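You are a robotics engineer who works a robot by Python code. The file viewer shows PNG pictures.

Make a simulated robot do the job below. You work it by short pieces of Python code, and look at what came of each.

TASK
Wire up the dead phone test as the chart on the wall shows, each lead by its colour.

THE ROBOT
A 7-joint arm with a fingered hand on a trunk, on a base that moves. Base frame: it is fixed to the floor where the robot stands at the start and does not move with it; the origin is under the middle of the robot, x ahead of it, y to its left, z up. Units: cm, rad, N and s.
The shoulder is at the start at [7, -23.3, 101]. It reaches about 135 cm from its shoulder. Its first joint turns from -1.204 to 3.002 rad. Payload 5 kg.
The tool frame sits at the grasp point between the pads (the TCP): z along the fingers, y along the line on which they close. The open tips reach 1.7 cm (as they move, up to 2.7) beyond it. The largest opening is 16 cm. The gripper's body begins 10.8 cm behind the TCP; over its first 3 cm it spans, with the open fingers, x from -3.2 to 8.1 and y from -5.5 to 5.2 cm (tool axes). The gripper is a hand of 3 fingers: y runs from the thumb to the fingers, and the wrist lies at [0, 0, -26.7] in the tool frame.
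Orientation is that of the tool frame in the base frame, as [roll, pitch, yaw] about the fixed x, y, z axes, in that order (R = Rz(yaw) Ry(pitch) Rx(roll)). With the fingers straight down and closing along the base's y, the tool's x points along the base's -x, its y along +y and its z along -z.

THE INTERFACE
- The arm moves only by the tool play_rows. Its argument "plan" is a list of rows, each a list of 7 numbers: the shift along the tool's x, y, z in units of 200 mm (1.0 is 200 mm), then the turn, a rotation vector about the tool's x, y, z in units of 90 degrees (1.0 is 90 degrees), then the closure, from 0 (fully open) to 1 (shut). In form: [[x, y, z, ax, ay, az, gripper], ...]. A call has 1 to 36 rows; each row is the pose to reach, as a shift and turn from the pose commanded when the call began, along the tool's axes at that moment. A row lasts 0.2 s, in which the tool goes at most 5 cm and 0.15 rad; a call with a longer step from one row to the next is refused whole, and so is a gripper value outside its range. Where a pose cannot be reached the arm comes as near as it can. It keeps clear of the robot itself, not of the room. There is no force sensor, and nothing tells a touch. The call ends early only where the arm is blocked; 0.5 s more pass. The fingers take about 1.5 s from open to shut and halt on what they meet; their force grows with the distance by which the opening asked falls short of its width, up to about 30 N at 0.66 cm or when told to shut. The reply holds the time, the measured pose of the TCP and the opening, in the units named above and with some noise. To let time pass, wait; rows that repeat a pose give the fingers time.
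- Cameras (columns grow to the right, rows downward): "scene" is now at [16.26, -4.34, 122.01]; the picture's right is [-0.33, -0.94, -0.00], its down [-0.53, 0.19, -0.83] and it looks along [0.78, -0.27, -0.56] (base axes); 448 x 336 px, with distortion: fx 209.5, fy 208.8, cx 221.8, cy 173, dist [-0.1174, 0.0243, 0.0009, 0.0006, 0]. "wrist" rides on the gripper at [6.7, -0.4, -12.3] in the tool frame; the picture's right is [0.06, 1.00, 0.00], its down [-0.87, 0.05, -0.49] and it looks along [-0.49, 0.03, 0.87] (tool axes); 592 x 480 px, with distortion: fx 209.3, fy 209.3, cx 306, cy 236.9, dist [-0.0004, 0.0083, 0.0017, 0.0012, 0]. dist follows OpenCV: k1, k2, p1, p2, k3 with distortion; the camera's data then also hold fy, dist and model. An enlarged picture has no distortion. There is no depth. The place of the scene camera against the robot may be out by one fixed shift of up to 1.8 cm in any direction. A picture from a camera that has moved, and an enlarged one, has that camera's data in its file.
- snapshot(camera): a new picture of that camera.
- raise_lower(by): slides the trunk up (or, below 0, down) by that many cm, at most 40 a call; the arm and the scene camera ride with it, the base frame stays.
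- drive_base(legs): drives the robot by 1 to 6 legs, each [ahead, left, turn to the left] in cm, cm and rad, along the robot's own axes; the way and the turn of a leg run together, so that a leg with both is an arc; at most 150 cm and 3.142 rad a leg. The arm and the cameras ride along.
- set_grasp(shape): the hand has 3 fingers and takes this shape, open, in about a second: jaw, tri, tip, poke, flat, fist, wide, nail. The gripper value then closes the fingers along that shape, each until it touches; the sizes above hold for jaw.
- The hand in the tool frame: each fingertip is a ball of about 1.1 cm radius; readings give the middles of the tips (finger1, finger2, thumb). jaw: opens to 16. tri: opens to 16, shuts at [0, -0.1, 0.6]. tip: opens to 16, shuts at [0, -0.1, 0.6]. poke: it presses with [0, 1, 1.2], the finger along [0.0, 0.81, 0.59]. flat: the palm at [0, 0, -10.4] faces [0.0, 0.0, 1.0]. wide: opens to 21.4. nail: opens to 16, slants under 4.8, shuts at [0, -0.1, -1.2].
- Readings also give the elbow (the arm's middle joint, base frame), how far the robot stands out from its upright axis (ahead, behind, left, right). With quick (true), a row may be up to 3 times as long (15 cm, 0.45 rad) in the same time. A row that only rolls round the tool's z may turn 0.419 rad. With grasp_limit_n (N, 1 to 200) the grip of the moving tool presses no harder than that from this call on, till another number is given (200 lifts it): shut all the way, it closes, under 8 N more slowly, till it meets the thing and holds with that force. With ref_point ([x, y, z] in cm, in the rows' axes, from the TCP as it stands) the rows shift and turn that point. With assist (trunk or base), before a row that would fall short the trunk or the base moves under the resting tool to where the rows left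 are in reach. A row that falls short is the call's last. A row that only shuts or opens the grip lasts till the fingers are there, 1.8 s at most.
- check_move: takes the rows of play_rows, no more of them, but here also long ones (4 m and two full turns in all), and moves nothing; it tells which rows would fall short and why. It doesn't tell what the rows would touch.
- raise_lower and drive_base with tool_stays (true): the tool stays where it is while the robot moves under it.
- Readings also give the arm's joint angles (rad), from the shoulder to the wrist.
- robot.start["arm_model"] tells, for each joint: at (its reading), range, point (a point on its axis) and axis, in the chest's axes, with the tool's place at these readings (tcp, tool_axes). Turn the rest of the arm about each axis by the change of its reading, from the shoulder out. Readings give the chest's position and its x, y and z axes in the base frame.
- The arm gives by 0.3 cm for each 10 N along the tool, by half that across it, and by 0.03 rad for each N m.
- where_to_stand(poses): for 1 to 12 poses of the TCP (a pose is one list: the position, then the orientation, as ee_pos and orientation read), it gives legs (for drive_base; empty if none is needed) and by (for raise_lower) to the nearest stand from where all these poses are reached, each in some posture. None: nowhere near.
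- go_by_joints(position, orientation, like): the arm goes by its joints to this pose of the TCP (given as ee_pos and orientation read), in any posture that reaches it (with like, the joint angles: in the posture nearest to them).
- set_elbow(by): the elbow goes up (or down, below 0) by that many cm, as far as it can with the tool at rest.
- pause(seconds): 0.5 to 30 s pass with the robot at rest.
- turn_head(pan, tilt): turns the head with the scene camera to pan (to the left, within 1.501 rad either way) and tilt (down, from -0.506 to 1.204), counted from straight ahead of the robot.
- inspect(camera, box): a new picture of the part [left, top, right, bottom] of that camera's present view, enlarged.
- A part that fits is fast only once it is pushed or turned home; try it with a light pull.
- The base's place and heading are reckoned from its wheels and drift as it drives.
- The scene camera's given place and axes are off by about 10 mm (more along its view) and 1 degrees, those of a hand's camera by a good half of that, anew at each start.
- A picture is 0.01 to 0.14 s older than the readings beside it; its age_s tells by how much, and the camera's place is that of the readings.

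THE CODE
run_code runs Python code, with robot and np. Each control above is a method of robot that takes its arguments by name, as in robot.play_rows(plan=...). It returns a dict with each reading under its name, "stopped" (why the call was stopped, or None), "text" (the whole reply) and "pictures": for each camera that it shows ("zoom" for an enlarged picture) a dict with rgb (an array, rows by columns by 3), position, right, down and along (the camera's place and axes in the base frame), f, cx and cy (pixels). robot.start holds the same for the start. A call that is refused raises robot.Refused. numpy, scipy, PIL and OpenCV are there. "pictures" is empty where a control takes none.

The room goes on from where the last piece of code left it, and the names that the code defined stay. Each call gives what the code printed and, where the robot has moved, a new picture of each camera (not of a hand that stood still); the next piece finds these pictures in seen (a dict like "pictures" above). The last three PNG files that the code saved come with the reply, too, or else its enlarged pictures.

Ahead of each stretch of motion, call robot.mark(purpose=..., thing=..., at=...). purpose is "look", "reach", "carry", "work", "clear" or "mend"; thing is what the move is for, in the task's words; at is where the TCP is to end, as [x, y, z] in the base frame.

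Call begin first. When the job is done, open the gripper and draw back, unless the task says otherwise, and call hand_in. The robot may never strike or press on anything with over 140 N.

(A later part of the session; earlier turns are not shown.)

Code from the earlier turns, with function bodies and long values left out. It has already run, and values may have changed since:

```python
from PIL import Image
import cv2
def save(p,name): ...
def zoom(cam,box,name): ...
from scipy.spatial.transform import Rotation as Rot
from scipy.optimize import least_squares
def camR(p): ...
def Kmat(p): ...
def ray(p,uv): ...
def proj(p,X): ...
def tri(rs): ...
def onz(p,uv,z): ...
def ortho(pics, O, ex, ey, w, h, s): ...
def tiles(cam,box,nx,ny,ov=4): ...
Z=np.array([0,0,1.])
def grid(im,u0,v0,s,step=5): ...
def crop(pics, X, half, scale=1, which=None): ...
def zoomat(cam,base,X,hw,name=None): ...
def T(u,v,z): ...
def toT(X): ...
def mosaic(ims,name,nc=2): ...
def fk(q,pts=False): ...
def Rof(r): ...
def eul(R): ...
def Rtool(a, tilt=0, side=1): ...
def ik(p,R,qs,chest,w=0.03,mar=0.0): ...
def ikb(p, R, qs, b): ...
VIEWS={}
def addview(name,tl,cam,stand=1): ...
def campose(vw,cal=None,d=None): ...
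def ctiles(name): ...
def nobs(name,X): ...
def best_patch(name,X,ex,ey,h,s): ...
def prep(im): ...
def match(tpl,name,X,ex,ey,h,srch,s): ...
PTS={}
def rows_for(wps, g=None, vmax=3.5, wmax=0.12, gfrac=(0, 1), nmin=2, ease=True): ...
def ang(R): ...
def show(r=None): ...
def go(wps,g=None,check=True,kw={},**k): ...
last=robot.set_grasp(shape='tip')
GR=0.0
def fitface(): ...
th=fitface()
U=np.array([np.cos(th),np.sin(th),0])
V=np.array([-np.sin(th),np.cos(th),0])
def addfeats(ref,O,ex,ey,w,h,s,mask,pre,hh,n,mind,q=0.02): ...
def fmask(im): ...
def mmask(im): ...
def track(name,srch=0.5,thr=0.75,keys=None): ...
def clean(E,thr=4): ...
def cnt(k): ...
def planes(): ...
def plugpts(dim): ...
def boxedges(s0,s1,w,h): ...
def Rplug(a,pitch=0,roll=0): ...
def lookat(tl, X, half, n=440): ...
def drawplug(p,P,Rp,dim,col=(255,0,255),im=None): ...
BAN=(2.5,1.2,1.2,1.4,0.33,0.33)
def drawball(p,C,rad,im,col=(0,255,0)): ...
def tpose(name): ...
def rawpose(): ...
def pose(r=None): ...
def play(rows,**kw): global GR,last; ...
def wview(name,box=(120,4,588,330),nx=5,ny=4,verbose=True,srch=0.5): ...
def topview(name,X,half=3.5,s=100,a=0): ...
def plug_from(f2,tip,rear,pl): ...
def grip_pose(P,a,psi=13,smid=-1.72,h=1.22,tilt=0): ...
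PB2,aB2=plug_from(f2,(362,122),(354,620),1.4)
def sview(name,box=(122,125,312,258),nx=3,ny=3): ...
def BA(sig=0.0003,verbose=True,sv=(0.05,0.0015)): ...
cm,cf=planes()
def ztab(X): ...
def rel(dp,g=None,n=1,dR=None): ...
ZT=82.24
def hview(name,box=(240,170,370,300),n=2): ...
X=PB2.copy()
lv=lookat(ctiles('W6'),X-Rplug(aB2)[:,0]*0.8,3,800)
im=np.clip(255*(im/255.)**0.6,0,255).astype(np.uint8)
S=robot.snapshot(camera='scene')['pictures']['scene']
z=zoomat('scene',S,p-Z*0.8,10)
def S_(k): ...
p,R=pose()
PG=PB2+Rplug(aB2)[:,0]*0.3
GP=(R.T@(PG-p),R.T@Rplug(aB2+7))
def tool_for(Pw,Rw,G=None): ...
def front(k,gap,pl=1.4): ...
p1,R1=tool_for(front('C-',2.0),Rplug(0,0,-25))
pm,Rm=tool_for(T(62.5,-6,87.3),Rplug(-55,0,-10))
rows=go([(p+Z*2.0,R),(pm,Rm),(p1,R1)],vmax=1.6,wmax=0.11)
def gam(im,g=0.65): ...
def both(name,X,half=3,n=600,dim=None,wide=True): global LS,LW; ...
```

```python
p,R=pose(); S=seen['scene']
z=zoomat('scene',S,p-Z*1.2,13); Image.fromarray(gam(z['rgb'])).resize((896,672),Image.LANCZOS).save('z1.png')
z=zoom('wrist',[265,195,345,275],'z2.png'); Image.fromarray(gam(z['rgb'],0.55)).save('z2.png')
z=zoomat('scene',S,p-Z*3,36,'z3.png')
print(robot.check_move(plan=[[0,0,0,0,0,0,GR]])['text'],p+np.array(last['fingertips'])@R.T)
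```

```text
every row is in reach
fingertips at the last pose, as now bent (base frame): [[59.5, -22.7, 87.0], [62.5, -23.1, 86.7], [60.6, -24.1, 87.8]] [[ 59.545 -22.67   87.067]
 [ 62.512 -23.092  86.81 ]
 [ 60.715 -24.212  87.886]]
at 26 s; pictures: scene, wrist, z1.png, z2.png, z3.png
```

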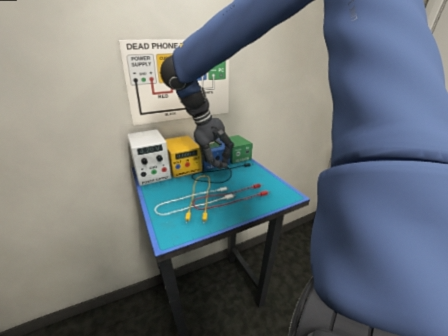

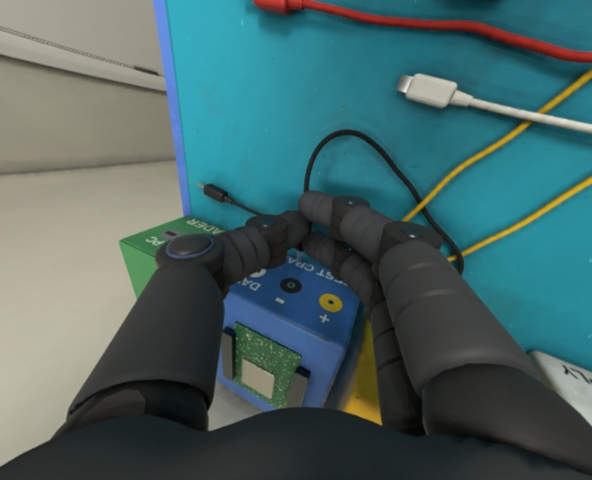

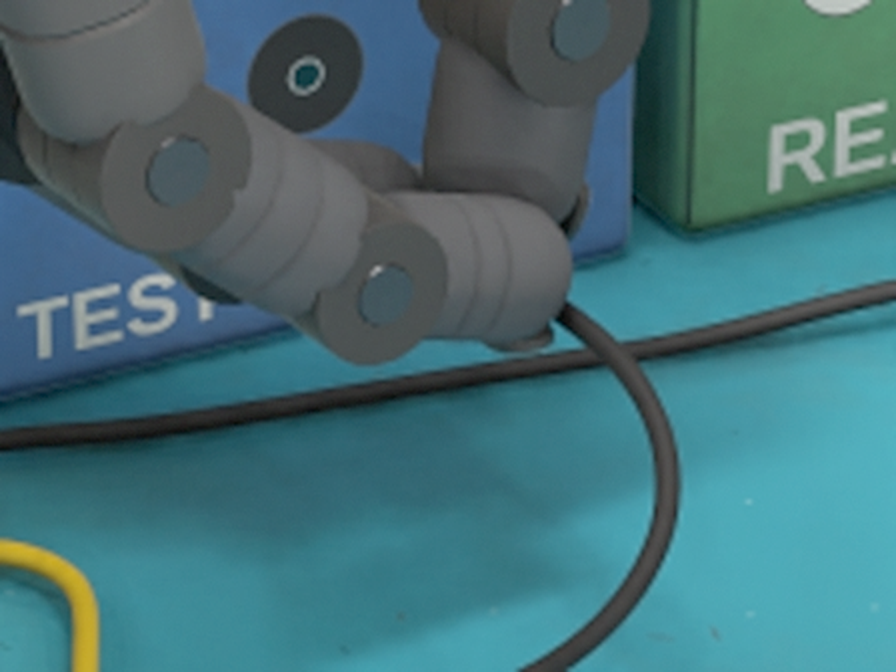

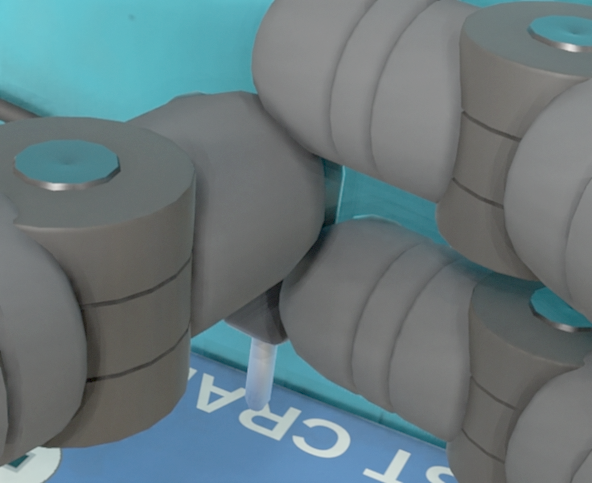

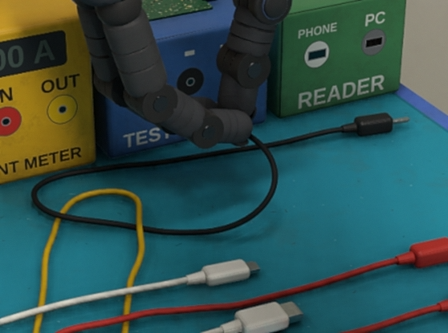

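```python
def cpic(z,name):
    p_,R_=campose(VIEWS[name]); return dict(z,position=p_,right=R_[:,0],down=R_[:,1],along=R_[:,2])
zs=cpic(zoomat('scene',S,p-Z*1.2,13),'S7')
zw=cpic(robot.inspect(camera='wrist',box=[275,120,395,220])['pictures']['zoom'],'W7')
def darkline(im,pts,r=14):
    g=cv2.GaussianBlur(im[...,1].astype(np.float32),(0,0),1); out=[]
    for x,y in pts: out.append((x,y))
    return np.array(out,float)
sp_=np.array([(562,308),(580,322),(600,341),(622,361),(642,385),(660,415),(670,450),(673,490),(668,530),(650,570),(618,612),(575,648)])/2
Image.fromarray(zw['rgb']).save('z1.png')
# wrist cable centre line by colour
g=zw['rgb'].astype(int); m=((g[...,1]-g[...,0])<25)&(g.sum(-1)<200)
from scipy import ndimage as ndi
dt=ndi.distance_transform_edt(m)
im=zw['rgb'].copy()
for q in sp_:
    o,v=ray(zs,q); ts=np.arange(72,92,0.01); Xs=o+ts[:,None]*v; Xs=Xs[(Xs[:,2]>82.3)&(Xs[:,2]<88)]
    uv=proj(zw,Xs); ok=(uv[:,0]>0)&(uv[:,0]<zw['rgb'].shape[1]-1)&(uv[:,1]>0)&(uv[:,1]<zw['rgb'].shape[0]-1)
    if not ok.any(): continue
    val=ndi.map_coordinates(dt,uv[ok][:,::-1].T,order=1); i=np.argmax(np.where(val<16,val,0))
    for u_ in uv[ok][::5]: cv2.circle(im,tuple(u_.astype(int)),1,(255,0,0),-1)
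    print(q,toT(Xs[ok][i]),R.T@(Xs[ok][i]-p),val[i].round(1))
Image.fromarray(im).save('z1.png')
zp=cpic(robot.inspect(camera='wrist',box=[284,232,324,272])['pictures']['zoom'],'W7'); Image.fromarray(gam(zp['rgb'],0.6)).save('z2.png'); print(zp['f'])
```

```text
[281. 154.] [63.087  0.569 86.614] [ 2.145 -0.045  1.29 ] 16.0
[290. 161.] [65.905 -1.247 84.614] [-0.575 -1.232  3.825] 16.0
[300.  170.5] [66.274 -1.79  83.988] [-0.918 -1.528  4.611] 15.9
[311.  180.5] [67.047 -2.597 83.079] [-1.65  -2.     5.759] 16.0
[321.  192.5] [59.938  1.015 87.033] [5.255 0.522 0.74 ] 12.3
[330.  207.5] [60.576  0.366 86.091] [4.641 0.221 1.857] 6.9
[335. 225.] [60.671  0.14  85.434] [4.539 0.256 2.55 ] 7.4
[336.5 245. ] [60.188  0.351 85.098] [4.986 0.626 2.781] 12.5
[334. 265.] [59.607  0.743 84.866] [5.519 1.134 2.846] 12.8
[325. 285.] [59.23   1.223 84.557] [5.838 1.731 2.947] 13.5
[309. 306.] [59.025  1.821 84.161] [5.97  2.452 3.084] 14.5
[287.5 324. ] [59.036  2.47  83.76 ] [5.882 3.201 3.204] 13.7
2527.6
at 26 s; pictures: z1.png, z2.png
```

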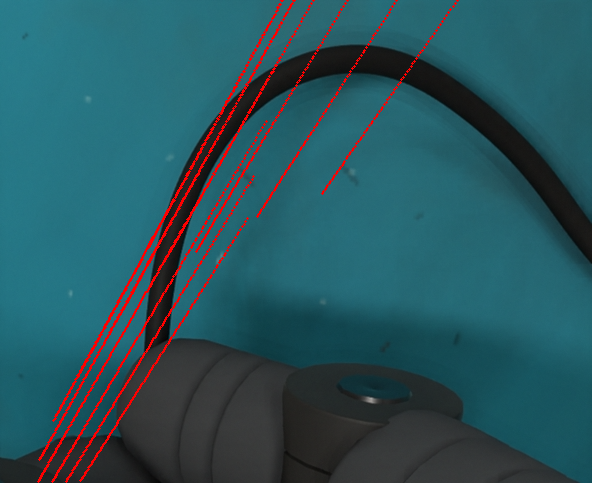

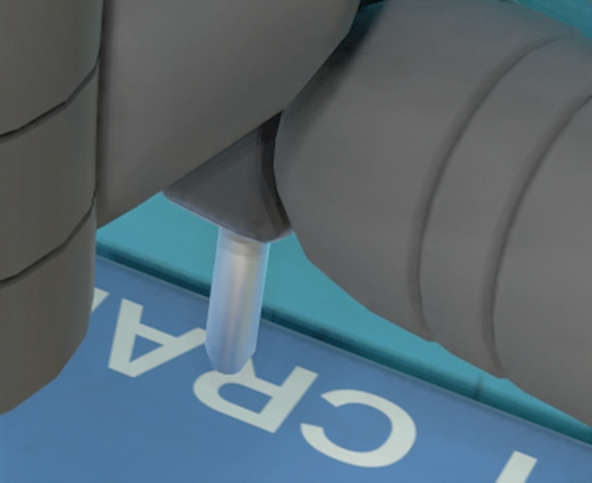

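```python
o,v=ray(zp,(229,372)); tipw=o+v*(17.6/(v@zp['along'])); print('tip guess',toT(tipw),R.T@(tipw-p))
Rp_=Rplug(3,0,0)
GP=(R.T@(tipw-Rp_[:,0]*1.4-p),R.T@Rp_)
p1,R1=tool_for(front('C-',1.6),Rplug(0,0,52)); print(toT(p1),ang(R1))
pm,Rm=tool_for(front('C-',1.8),Rplug(1.5,0,26))
rows=go([(pm,Rm),(p1,R1)],vmax=1.6,wmax=0.11)
robot.mark(purpose='carry',thing='black lead, to test cradle -',at=p1.tolist())
r=play(rows)
both('8',front('C-',1.2),4,dim=BAN)
```

```text
tip guess [69.242  0.757 86.198] [-4.013 -0.333  1.584]
[65.827 -0.088 88.208] [ 3.456  0.436 29.44 ]
11 rows; every row is in reach
fingertips at the last pose, as now bent (base frame): [[59.7, -23.7, 87.8], [62.7, -24.3, 88.1], [60.7, -25.4, 87.5]]
t 28.3 TCP [65.88  -0.105 88.17 ] a,tilt,roll [ 3.582  0.374 28.968] w 0.01 stop None
  tips [[1.57, 0.53, 0.6], [-1.46, 1.0, 0.61], [-0.06, -0.89, 0.27]] q [0.093, 1.977, -0.124, 1.768, -1.115, 0.805, 0.7] chest [1.62, 38.55, 100.81]
  by camera [65.766 -0.023 88.133] [ 3.525  0.128 29.053]
W8 46 feats; view corr [0.058 0.083 0.021] [-1.767  0.369 -1.781]
at 28 s; pictures: scene, wrist, z1.png
```

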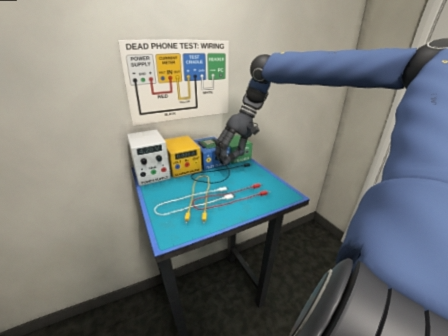

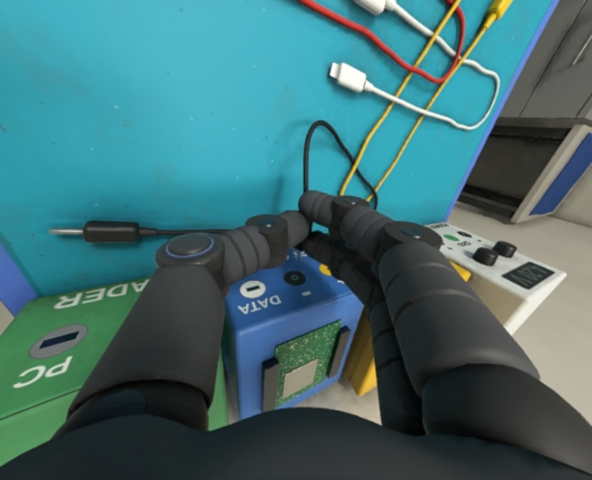

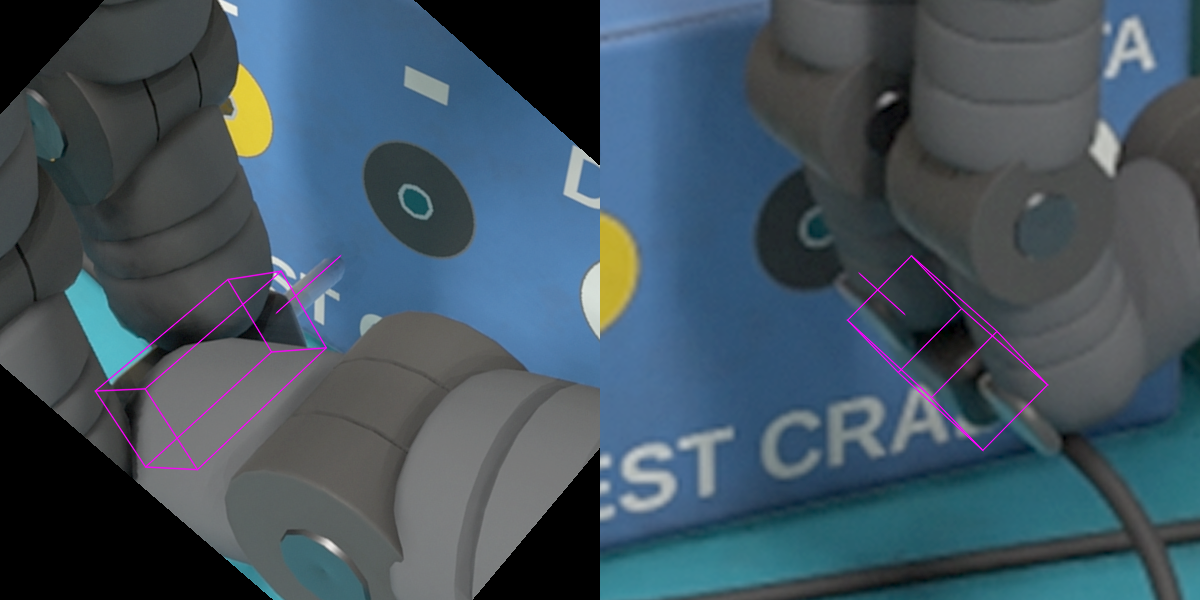

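```python
p,R=pose(); X=p+R@GP[0]
LS=lookat(ctiles('S8')[-1:],X,2.5,800); LW=lookat(ctiles('W8')[-1:],X,2.5,800)
im=gam(LS['rgb'],0.5); Image.fromarray(im).save('z1.png'); Image.fromarray(gam(LW['rgb'],0.5)).save('z2.png')
```

```text
at 28 s; pictures: z1.png, z2.png
```

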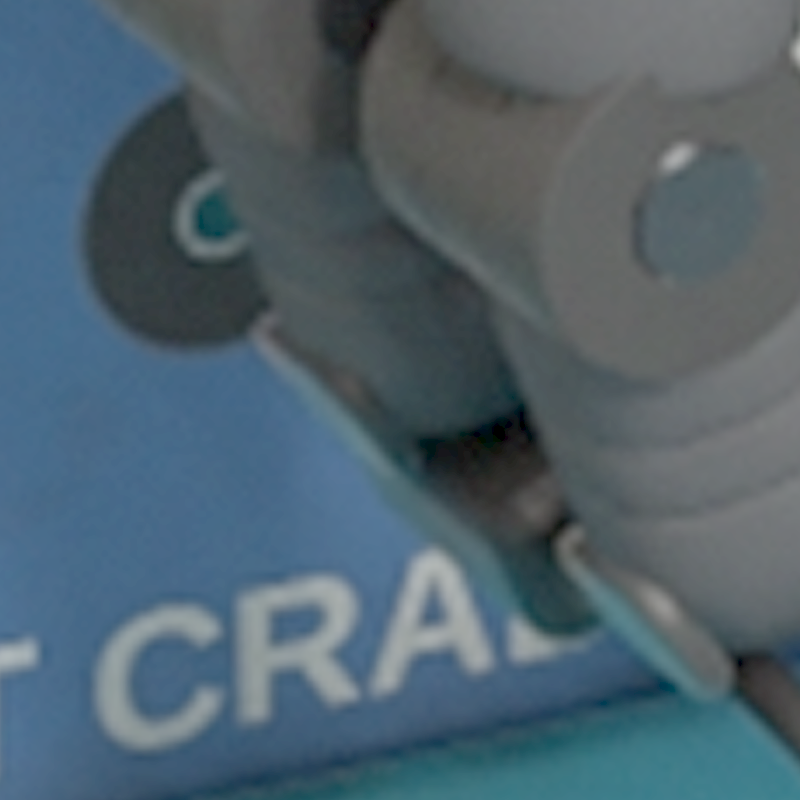

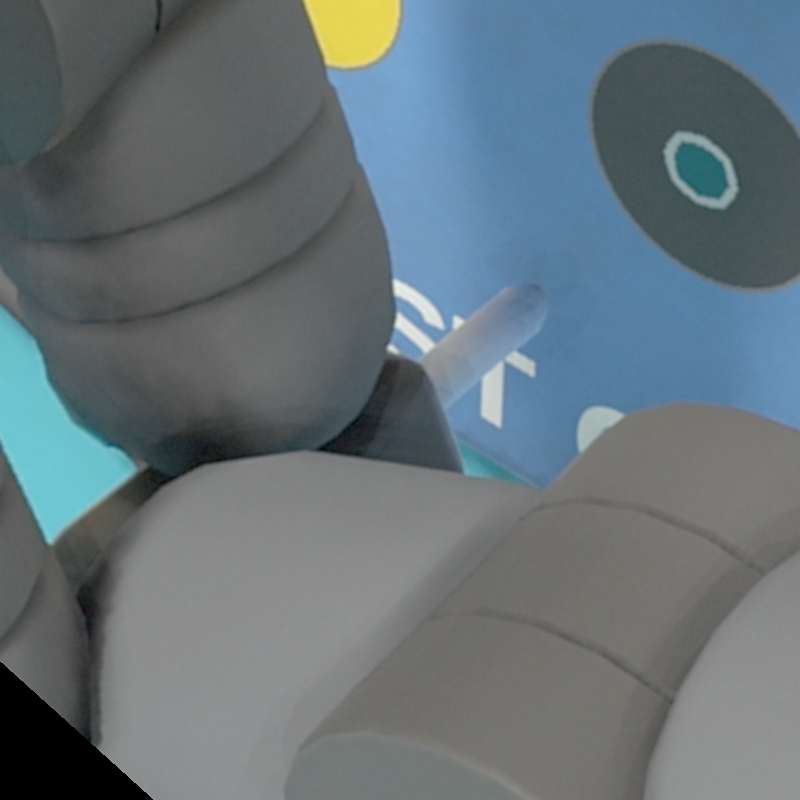

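```python
def segdist(o,v,a,b):
    A_=(a-o)-v*((a-o)@v); B_=(b-o)-v*((b-o)@v); d=B_-A_; t=np.clip(-(A_@d)/max(d@d,1e-12),0,1); return np.linalg.norm(A_+t*d)
from scipy.spatial import ConvexHull
def hulldist(o,v,pts):
    e1=np.cross(v,[0.31,0.17,0.93]); e1/=np.linalg.norm(e1); e2=np.cross(v,e1)
    q=np.c_[(pts-o)@e1,(pts-o)@e2]; h=ConvexHull(q); ins=h.equations[:,2].max()
    if ins<=0: return ins
    a=q[h.simplices[:,0]];b=q[h.simplices[:,1]];d=b-a;t=np.clip(-(a*d).sum(1)/(d*d).sum(1),0,1)
    return np.linalg.norm(a+t[:,None]*d,axis=1).min()
def cbox(s0,s1,w,h,r): return np.array([[s,l,z] for s in (s0+r,s1-r) for l in (-w/2+r,w/2-r) for z in (-h/2+r,h/2-r)])
def ring(s,r): return np.array([[s,r*np.cos(t),r*np.sin(t)] for t in np.linspace(0,2*np.pi,16,endpoint=False)])
MB=dict(body=(cbox(-2.5,0,1.2,1.2,0.23),0.23),pin=(np.vstack([ring(-0.2,0.172),ring(1.2,0.172),ring(1.4,0.09)]),0.0),rel=(np.vstack([ring(-2.4,0.335),ring(-3.5,0.25)]),0.0),pl=1.4)
def fitplug(M,obs,P0,R0,prior=(1,1,1,30,30,60),verbose=True):
    # obs: list of (pic,part,points)
    rs=[(ray(pic,q),part) for pic,part,pts in obs for q in pts]
    def f(x):
        Rp=R0@Rot.from_rotvec(x[3:]).as_matrix(); P=P0+x[:3]
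        return np.r_[[(hulldist(o,v,M[part][0]@Rp.T+P)-M[part][1])/0.02 for (o,v),part in rs],x[:3]/prior[:3],np.degrees(x[3:])/np.array(prior[3:])[[2,1,0]]]
    s=least_squares(f,np.zeros(6),loss='soft_l1',f_scale=1.5,diff_step=None,x_scale=[1,1,1,.3,.3,.3])
    Rp=R0@Rot.from_rotvec(s.x[3:]).as_matrix(); P=P0+s.x[:3]
    C=np.linalg.inv(s.jac.T@s.jac)
    if verbose:
        print('res',(s.fun[:-6]*0.02).round(2)); print('front',toT(P),'tip',toT(P+Rp[:,0]*M['pl']),'a,pitch,roll',pang(Rp),'sig',np.sqrt(np.diag(C))[:3],np.degrees(np.sqrt(np.diag(C))[3:])[::-1])
    return P,Rp
def pang(Rp):
    e=Rot.from_matrix(Rp).as_euler('ZYX'); return np.degrees([(e[0]-th+np.pi)%(2*np.pi)-np.pi,-e[1],e[2]])
SPH=Rot.random(300,random_state=1).apply([1,0,0])
def outline(pic,M,P,Rp,im,col=(255,0,255)):
    for part in ('body','pin','rel'):
        pts,r_=M[part]; Q=(pts[:,None]+r_*SPH[None]).reshape(-1,3) if r_ else pts
        uv=proj(pic,Q@Rp.T+P); h=uv[ConvexHull(uv).vertices]
        cv2.polylines(im,[(h*16).astype(np.int32)],True,col,1,cv2.LINE_AA,4)
    return im
P,Rp=fitplug(MB,[(LW,'pin',[(425,358),(460,327),(500,294),(452,404),(490,372),(525,342),(543,292)]),(LW,'body',[(420,366),(435,392),(450,430),(461,468),(405,358),(60,538),(100,503),(140,472)]),
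 (LS,'body',[(385,497),(430,545),(480,590),(520,625),(555,637),(590,628)])],p+R@GP[0],R@GP[1])
mosaic([outline(l,MB,P,Rp,gam(l['rgb'],0.5)) for l in (LW,LS)],'z1.png')
print('in tool',R.T@(P-p),R.T@Rp[:,0], toT(PTS['C-']))
```

```text
res [-0.01 -0.   -0.   -0.01 -0.    0.    0.01 -0.01 -0.02 -0.01 -0.01  0.01 -0.02 -0.01 -0.01 -0.01  0.    0.02  0.03 -0.05 -0.08]
front [68.269  0.619 86.748] tip [69.669  0.645 86.712] a,pitch,roll [ 1.091 -1.481 68.478] sig [0.018 0.01  0.021] [0.474 0.716 3.214]
in tool [-2.432 -0.321  1.491] [-0.999 -0.051  0.006] [71.43   0.604 86.634]
at 28 s; pictures: z1.png
```

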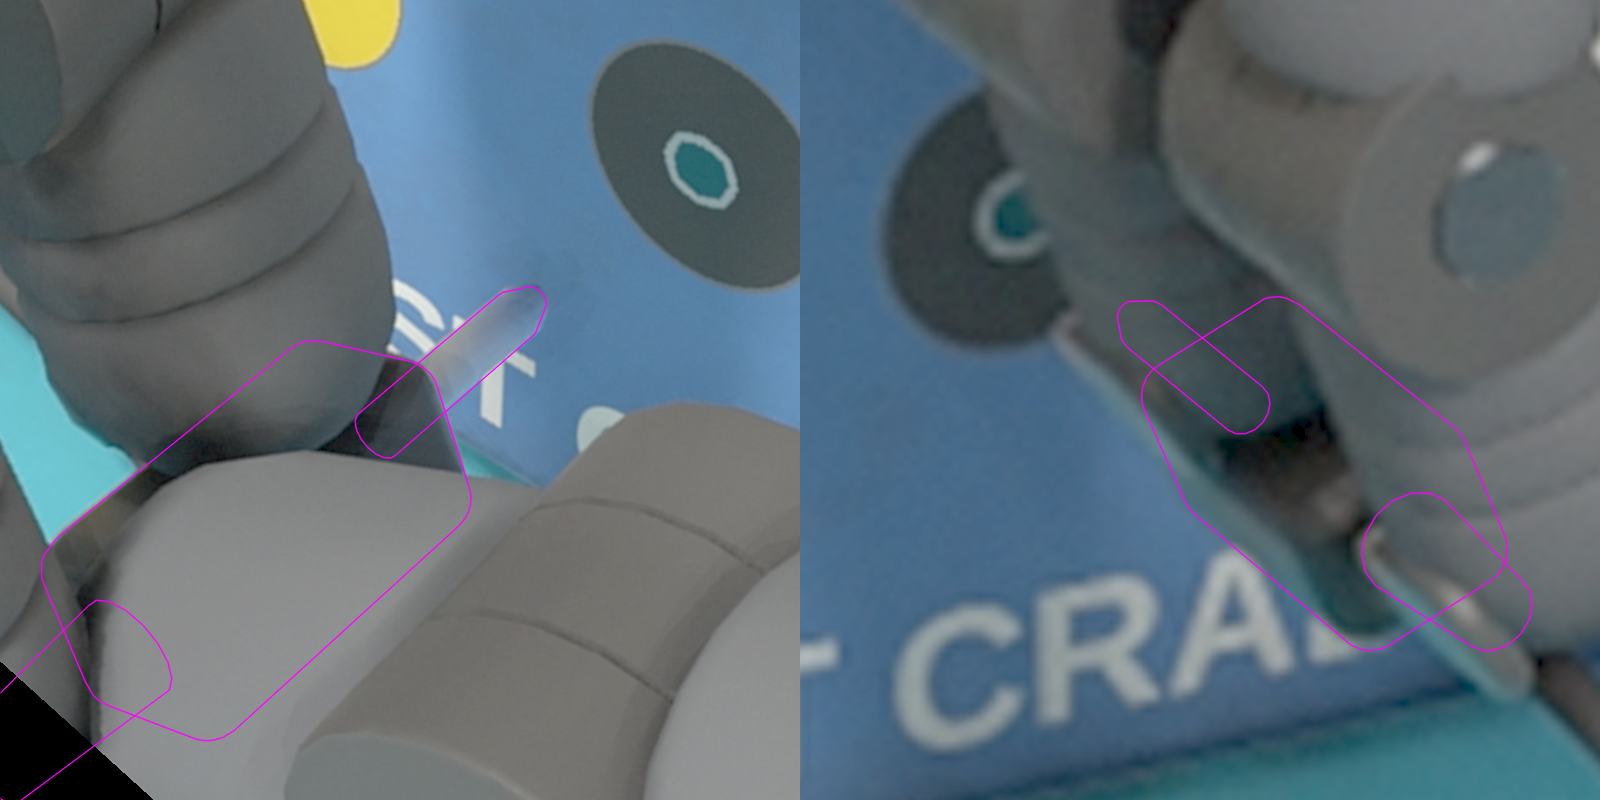

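```python
def faceu(v,z=86.65): return cf[0]+cf[1]*v+cf[2]*(z-86.8)
def sockfind(name,k,s=100,half=1.3,ret=False):
    t=toT(PTS[k]); X=T(faceu(t[1]),t[1],t[2]); im=best_patch(name,X,-V,-Z,half,s)
    if im is None: return None
    g=cv2.GaussianBlur(im.astype(np.float32),(0,0),1.2); c=np.array([half*s,half*s]); angs=np.linspace(0,2*np.pi,72,endpoint=False); D=np.c_[np.cos(angs),np.sin(angs)]
    for rng in (22,8,5):
        rr=np.arange(97-rng,97+rng,0.5); P_=c+rr[None,:,None]*D[:,None,:]
        prof=np.stack([ndi.map_coordinates(g[...,ch],[P_[...,1],P_[...,0]],order=1) for ch in range(3)],-1)
        gr=np.linalg.norm(np.gradient(prof,axis=1),axis=-1); gr=ndi.gaussian_filter1d(gr,4,axis=1); E_=c+rr[gr.argmax(1)][:,None]*D
        s_=least_squares(lambda x:np.linalg.norm(E_-x[:2],axis=1)-x[2],[*c,97],loss='cauchy',f_scale=1.0); c=s_.x[:2]
    Xc=X-V*(c[0]/s-half)-Z*(c[1]/s-half)
    inl=(abs(s_.fun)<2).mean()
    return (Xc,inl,s_.x[2],im) if ret else (Xc,inl,s_.x[2])
cm,cf=planes()
for nm in ('S0','S1','W1','W2','W7','S7','W8'):
    o_=sockfind(nm,'C-'); print(nm,toT(o_[0]),o_[1:])
GP=(R.T@(P-p),R.T@Rp)
SK=sockfind('W8','C-')[0]
p1,R1=tool_for(SK-U*(1.4+0.3),Rplug(0,0,pang(Rp)[2])); print(toT(p1),ang(R1))
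rows=go([(p1,R1)],vmax=0.6)
robot.mark(purpose='carry',thing='black lead, to test cradle -',at=p1.tolist())
r=play(rows)
both('9',SK-U*1.2,2.5,800); p,R=pose()
mosaic([outline(l,MB,p+R@GP[0],R@GP[1],gam(l['rgb'],0.5)) for l in (LW,LS)],'z1.png')
print('tip',toT(p+R@(GP[0]+GP[1][:,0]*1.4)),pang(R@GP[1]),'socket',toT(sockfind('W9','C-')[0]))
```

```text
mat z [82.176  0.     0.001] 0.003828272593224824 61 face u [71.439 -0.005 -0.001] 0.006507114316590901 49
S0 [71.436  0.586 86.658] (np.float64(1.0), np.float64(96.6798999263362))
S1 [71.436  0.587 86.654] (np.float64(0.9861111111111112), np.float64(96.37436873599856))
W1 [71.436  0.591 86.662] (np.float64(0.9027777777777778), np.float64(96.50184894470672))
W2 [71.436  0.592 86.671] (np.float64(1.0), np.float64(96.4429923531282))
W7 [71.436  0.592 86.664] (np.float64(1.0), np.float64(97.37630935006098))
S7 [71.436  0.588 86.662] (np.float64(0.8611111111111112), np.float64(96.50117020531488))
W8 [71.436  0.585 86.668] (np.float64(1.0), np.float64(97.71178615103317))
[67.282  0.04  88.054] [ 3.369  2.242 28.951]
5 rows; every row is in reach
fingertips at the last pose, as now bent (base frame): [[61.1, -24.1, 87.7], [64.0, -24.8, 88.0], [62.0, -25.9, 87.3]]
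t 29.7 TCP [67.115  0.018 88.05 ] a,tilt,roll [ 3.248  2.163 28.783] w 0.01 stop None
  tips [[1.57, 0.53, 0.6], [-1.46, 1.0, 0.61], [-0.06, -0.89, 0.27]] q [0.084, 1.969, -0.112, 1.758, -1.1, 0.778, 0.716] chest [1.63, 38.54, 100.81]
  by camera [67.117 -0.124 88.147] [ 3.251  1.931 28.845]
W9 51 feats; view corr [ 0.016 -0.031  0.124] [-1.887  1.164  0.088]
tip [71.022  0.507 86.673] [-0.01  -0.127 68.43 ] socket [71.436  0.553 86.671]
at 30 s; pictures: scene, wrist, z1.png
```

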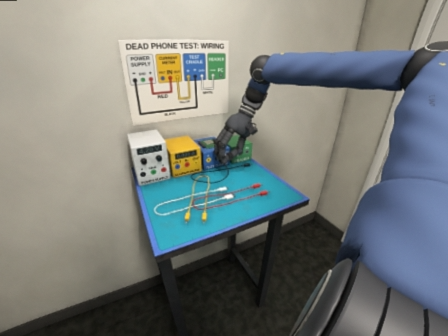

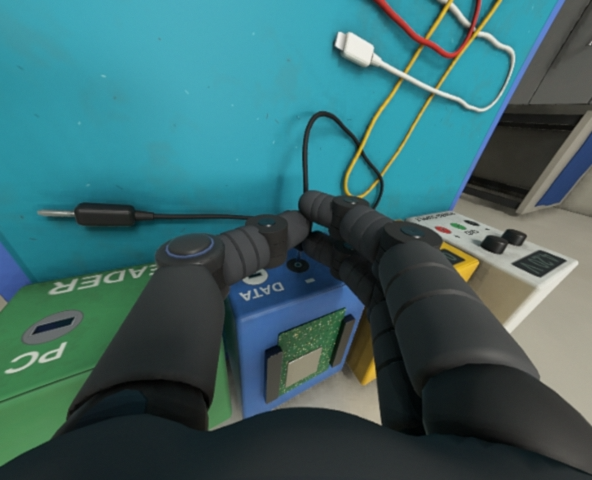

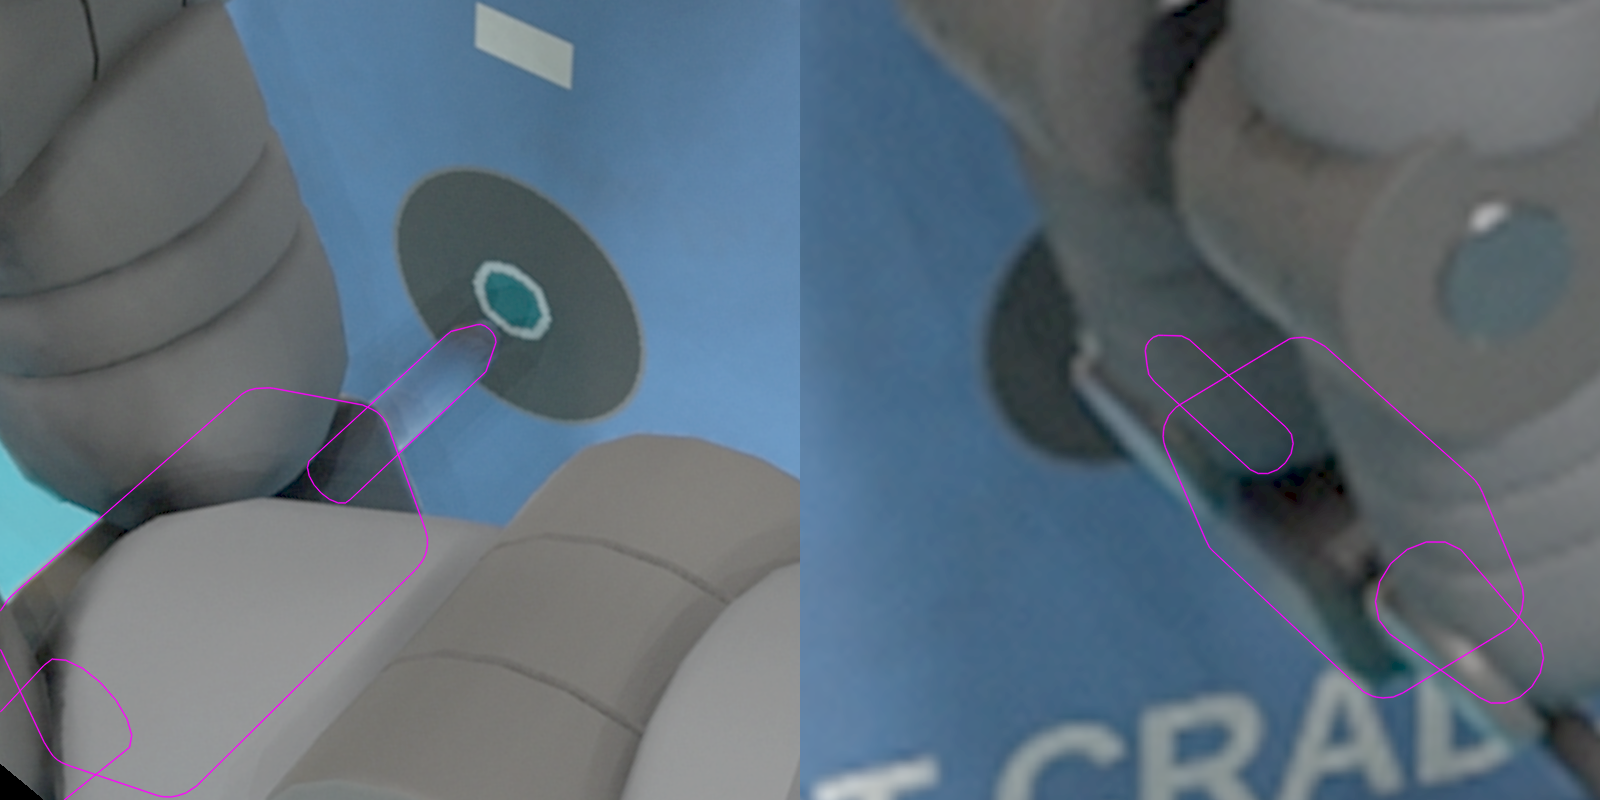

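```python
def tipnow(pl=1.4):
    p,R=pose(); return p+R@(GP[0]+GP[1][:,0]*pl)
def steps(offs,g=None):
    p,R=pose(); return [[float(x) for x in list(R.T@np.asarray(o_)/20)+[0,0,0,GR if g is None else g]] for o_ in offs]
def look(name,X,M,half=2.5,k=None):
    both(name,X,half,700); p,R=pose()
    mosaic([outline(l,M,p+R@GP[0],R@GP[1],gam(l['rgb'],0.55)) for l in (LW,LS)],'z1.png')
    print('tip if unslipped',toT(tipnow(M['pl'])),pang(R@GP[1]),'' if k is None else toT(PTS[k]))
SK=sockfind('W9','C-')[0]; e=SK-tipnow(); lat=e-U*(e@U)
robot.mark(purpose='work',thing='black lead plug into test cradle -',at=(pose()[0]+lat+U*1.0).tolist())
r=play(steps([lat+U*0.2,lat+U*0.4,lat+U*0.6,lat+U*0.8,lat+U*1.0]))
look('10',SK-U*0.8,MB,k='C-')
```

```text
t 31.2 TCP [68.224 -0.028 88.01 ] a,tilt,roll [ 3.187  2.016 28.842] w 0.01 stop None
  tips [[1.5, 0.35, 0.52], [-1.48, 0.73, 0.48], [-0.06, -0.89, 0.27]] q [0.038, 1.977, -0.082, 1.733, -1.087, 0.791, 0.712] chest [1.6, 38.55, 100.81]
  by camera [68.17  -0.055 88.172] [ 3.292  2.037 28.984]
W10 46 feats; view corr [ 0.01  -0.051  0.017] [ 0.472 -0.156 -0.129]
tip if unslipped [71.977  0.518 86.737] [ 0.026 -0.18  68.488] [71.436  0.576 86.639]
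at 31 s; pictures: scene, wrist, z1.png
```

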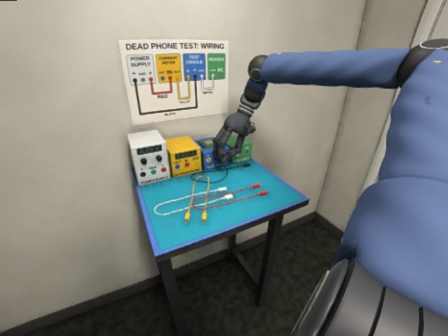

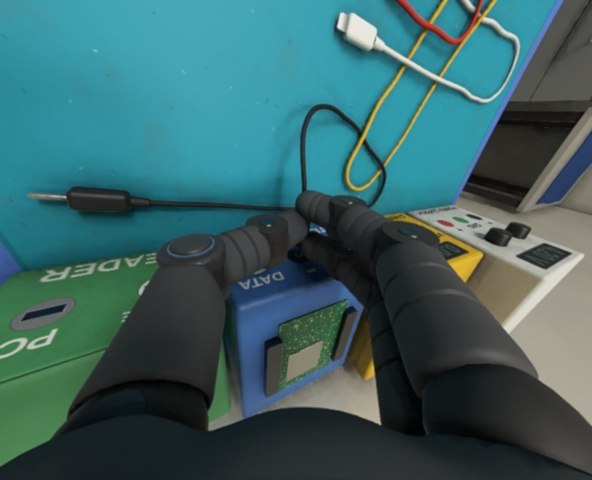

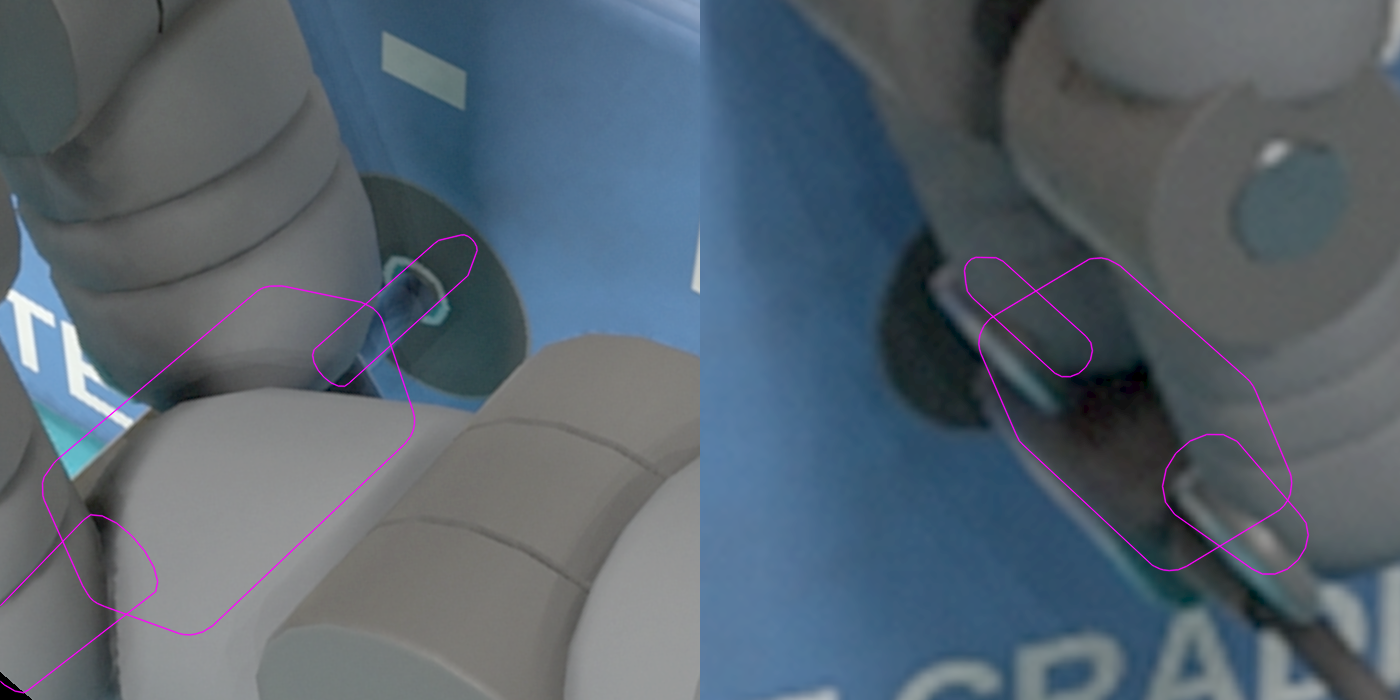

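```python
LW=lookat(ctiles('W10')[-1:],SK-U*1.2,2,900); LS=lookat(ctiles('S10')[-1:],SK-U*2,2.5,900)
Image.fromarray(gam(LW['rgb'],0.5)).save('z1.png'); Image.fromarray(gam(LS['rgb'],0.5)).save('z2.png')
```

```text
at 31 s; pictures: z1.png, z2.png
```

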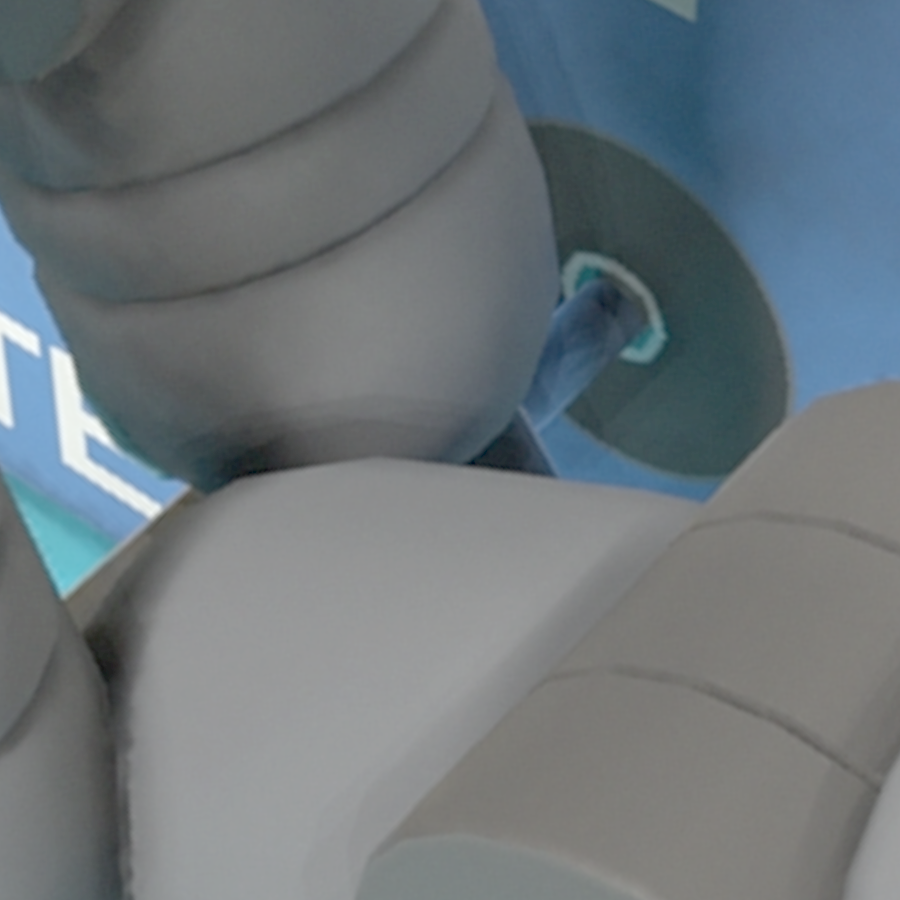

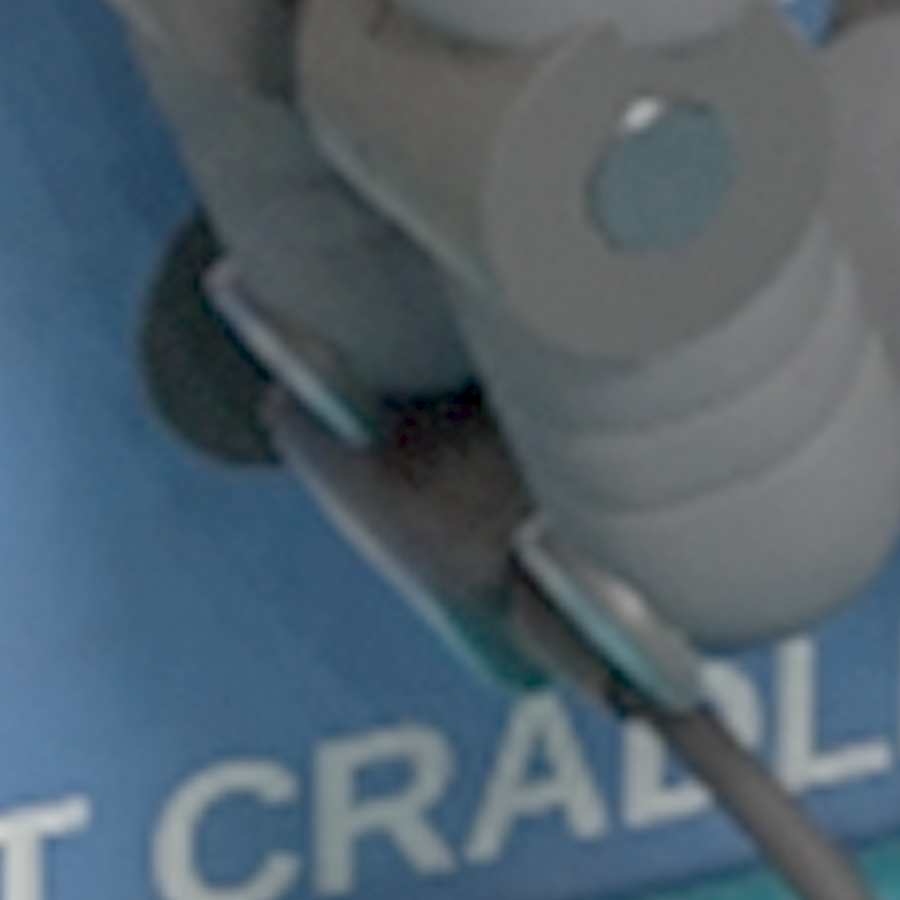

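```python
p,R=pose()
P,Rp=fitplug(MB,[(LW,'pin',[(556,311),(572,297),(540,429),(580,395),(620,355),(640,325),(598,279),(625,288)]),(LW,'body',[(523,407),(540,437),(556,472),(68,598),(125,544),(190,488)]),
 (LS,'body',[(272,440),(330,515),(400,592),(480,675),(520,690),(548,680)]),(LS,'rel',[(580,695),(615,712)])],p+R@GP[0]-U*0.5,R@GP[1])
mosaic([outline(l,MB,P,Rp,gam(l['rgb'],0.5)) for l in (LW,LS)],'z1.png')
print('in tool',R.T@(P-p),R.T@Rp[:,0], toT(sockfind('W10','C-')[0]),toT(PTS['C-']))
```

```text
res [ 0.01  0.01 -0.01  0.   -0.   -0.04 -0.01 -0.13 -0.01 -0.01 -0.02 -0.02 -0.01 -0.02 -0.   -0.    0.01  0.   -0.08 -0.08  0.04 -0.01]
front [70.467  0.567 86.565] tip [71.865  0.572 86.647] a,pitch,roll [ 0.179  3.363 56.267] sig [0.017 0.009 0.014] [0.488 0.413 1.842]
in tool [-2.32  -0.357  1.67 ] [-0.999 -0.019 -0.047] [71.436  0.544 86.682] [71.436  0.576 86.639]
at 31 s; pictures: z1.png
```

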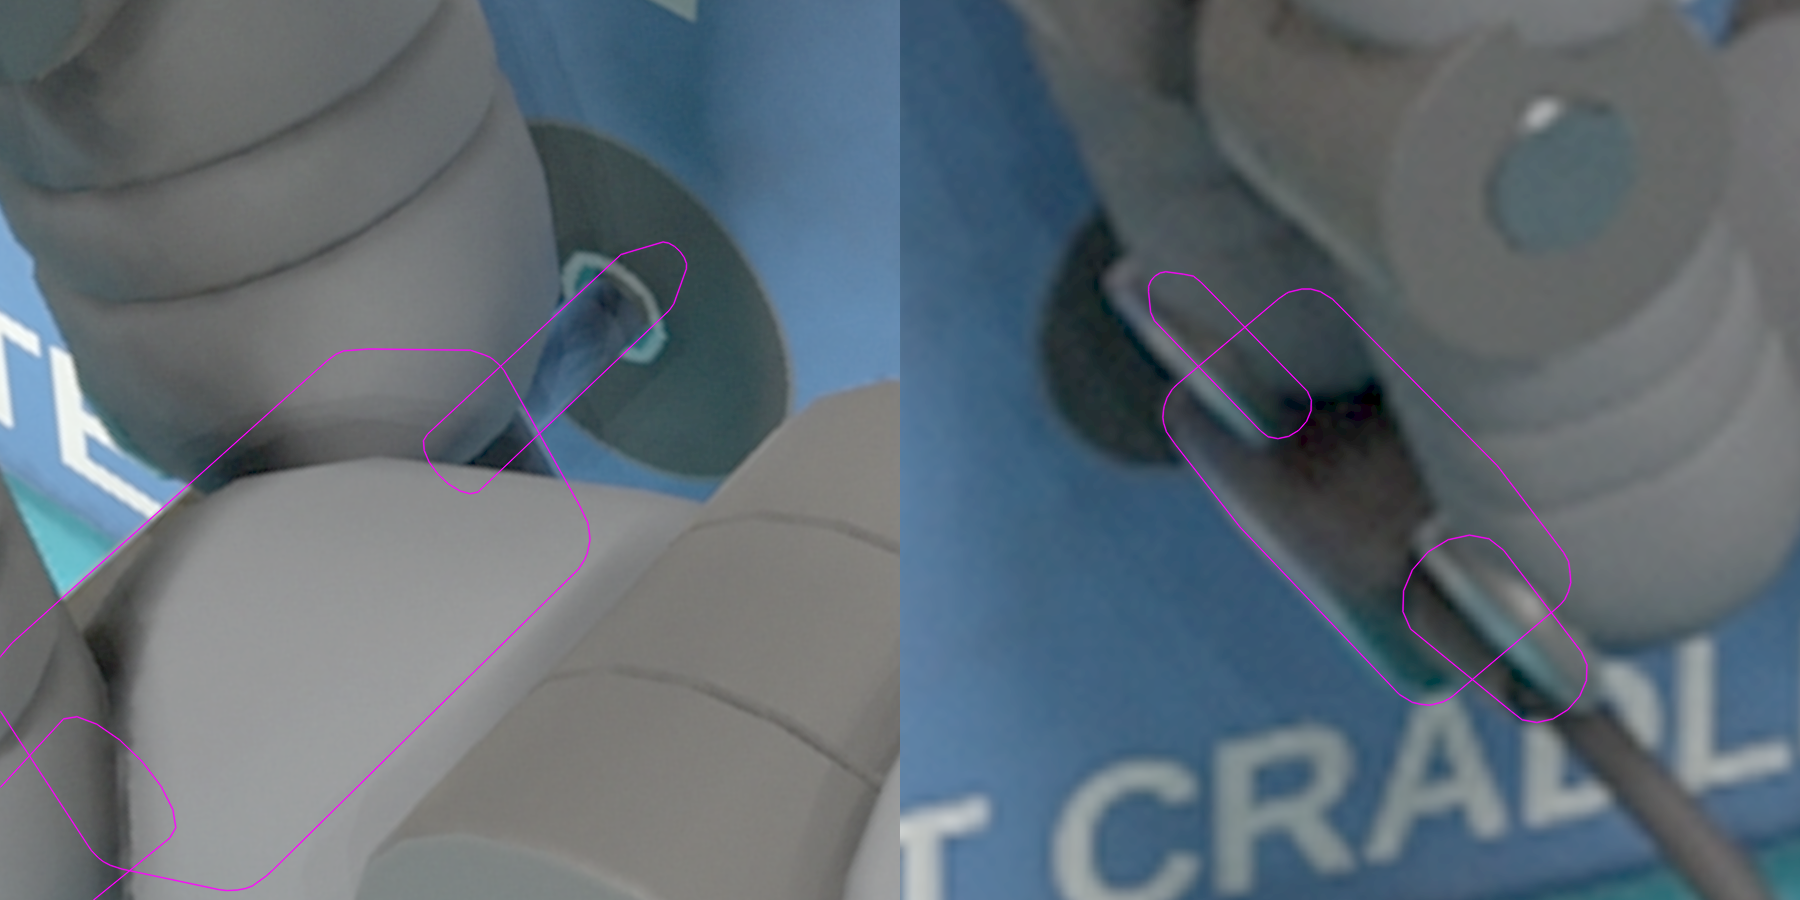

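```python
GP=(R.T@(P-p),R.T@Rp)
lat=-Z*0.04
r=play(steps([lat+U*0.18,lat+U*0.36,lat+U*0.54,lat+U*0.72]))
look('11',SK-U*1.2,MB,k='C-')
```

```text
t 32.3 TCP [68.865 -0.092 88.09 ] a,tilt,roll [ 3.418  2.018 28.899] w 0.01 stop None
  tips [[1.47, 0.13, 0.42], [-1.45, 0.54, 0.49], [-0.06, -0.89, 0.27]] q [0.005, 1.984, -0.063, 1.716, -1.079, 0.801, 0.707] chest [1.57, 38.57, 100.81]
  by camera [68.81  -0.083 88.118] [ 3.329  1.823 28.951]
W11 48 feats; view corr [ 0.061 -0.024 -0.011] [-1.073  0.837  0.502]
tip if unslipped [72.522  0.584 86.662] [ 0.261  3.269 56.301] [71.45   0.575 86.629]
at 32 s; pictures: scene, wrist, z1.png
```

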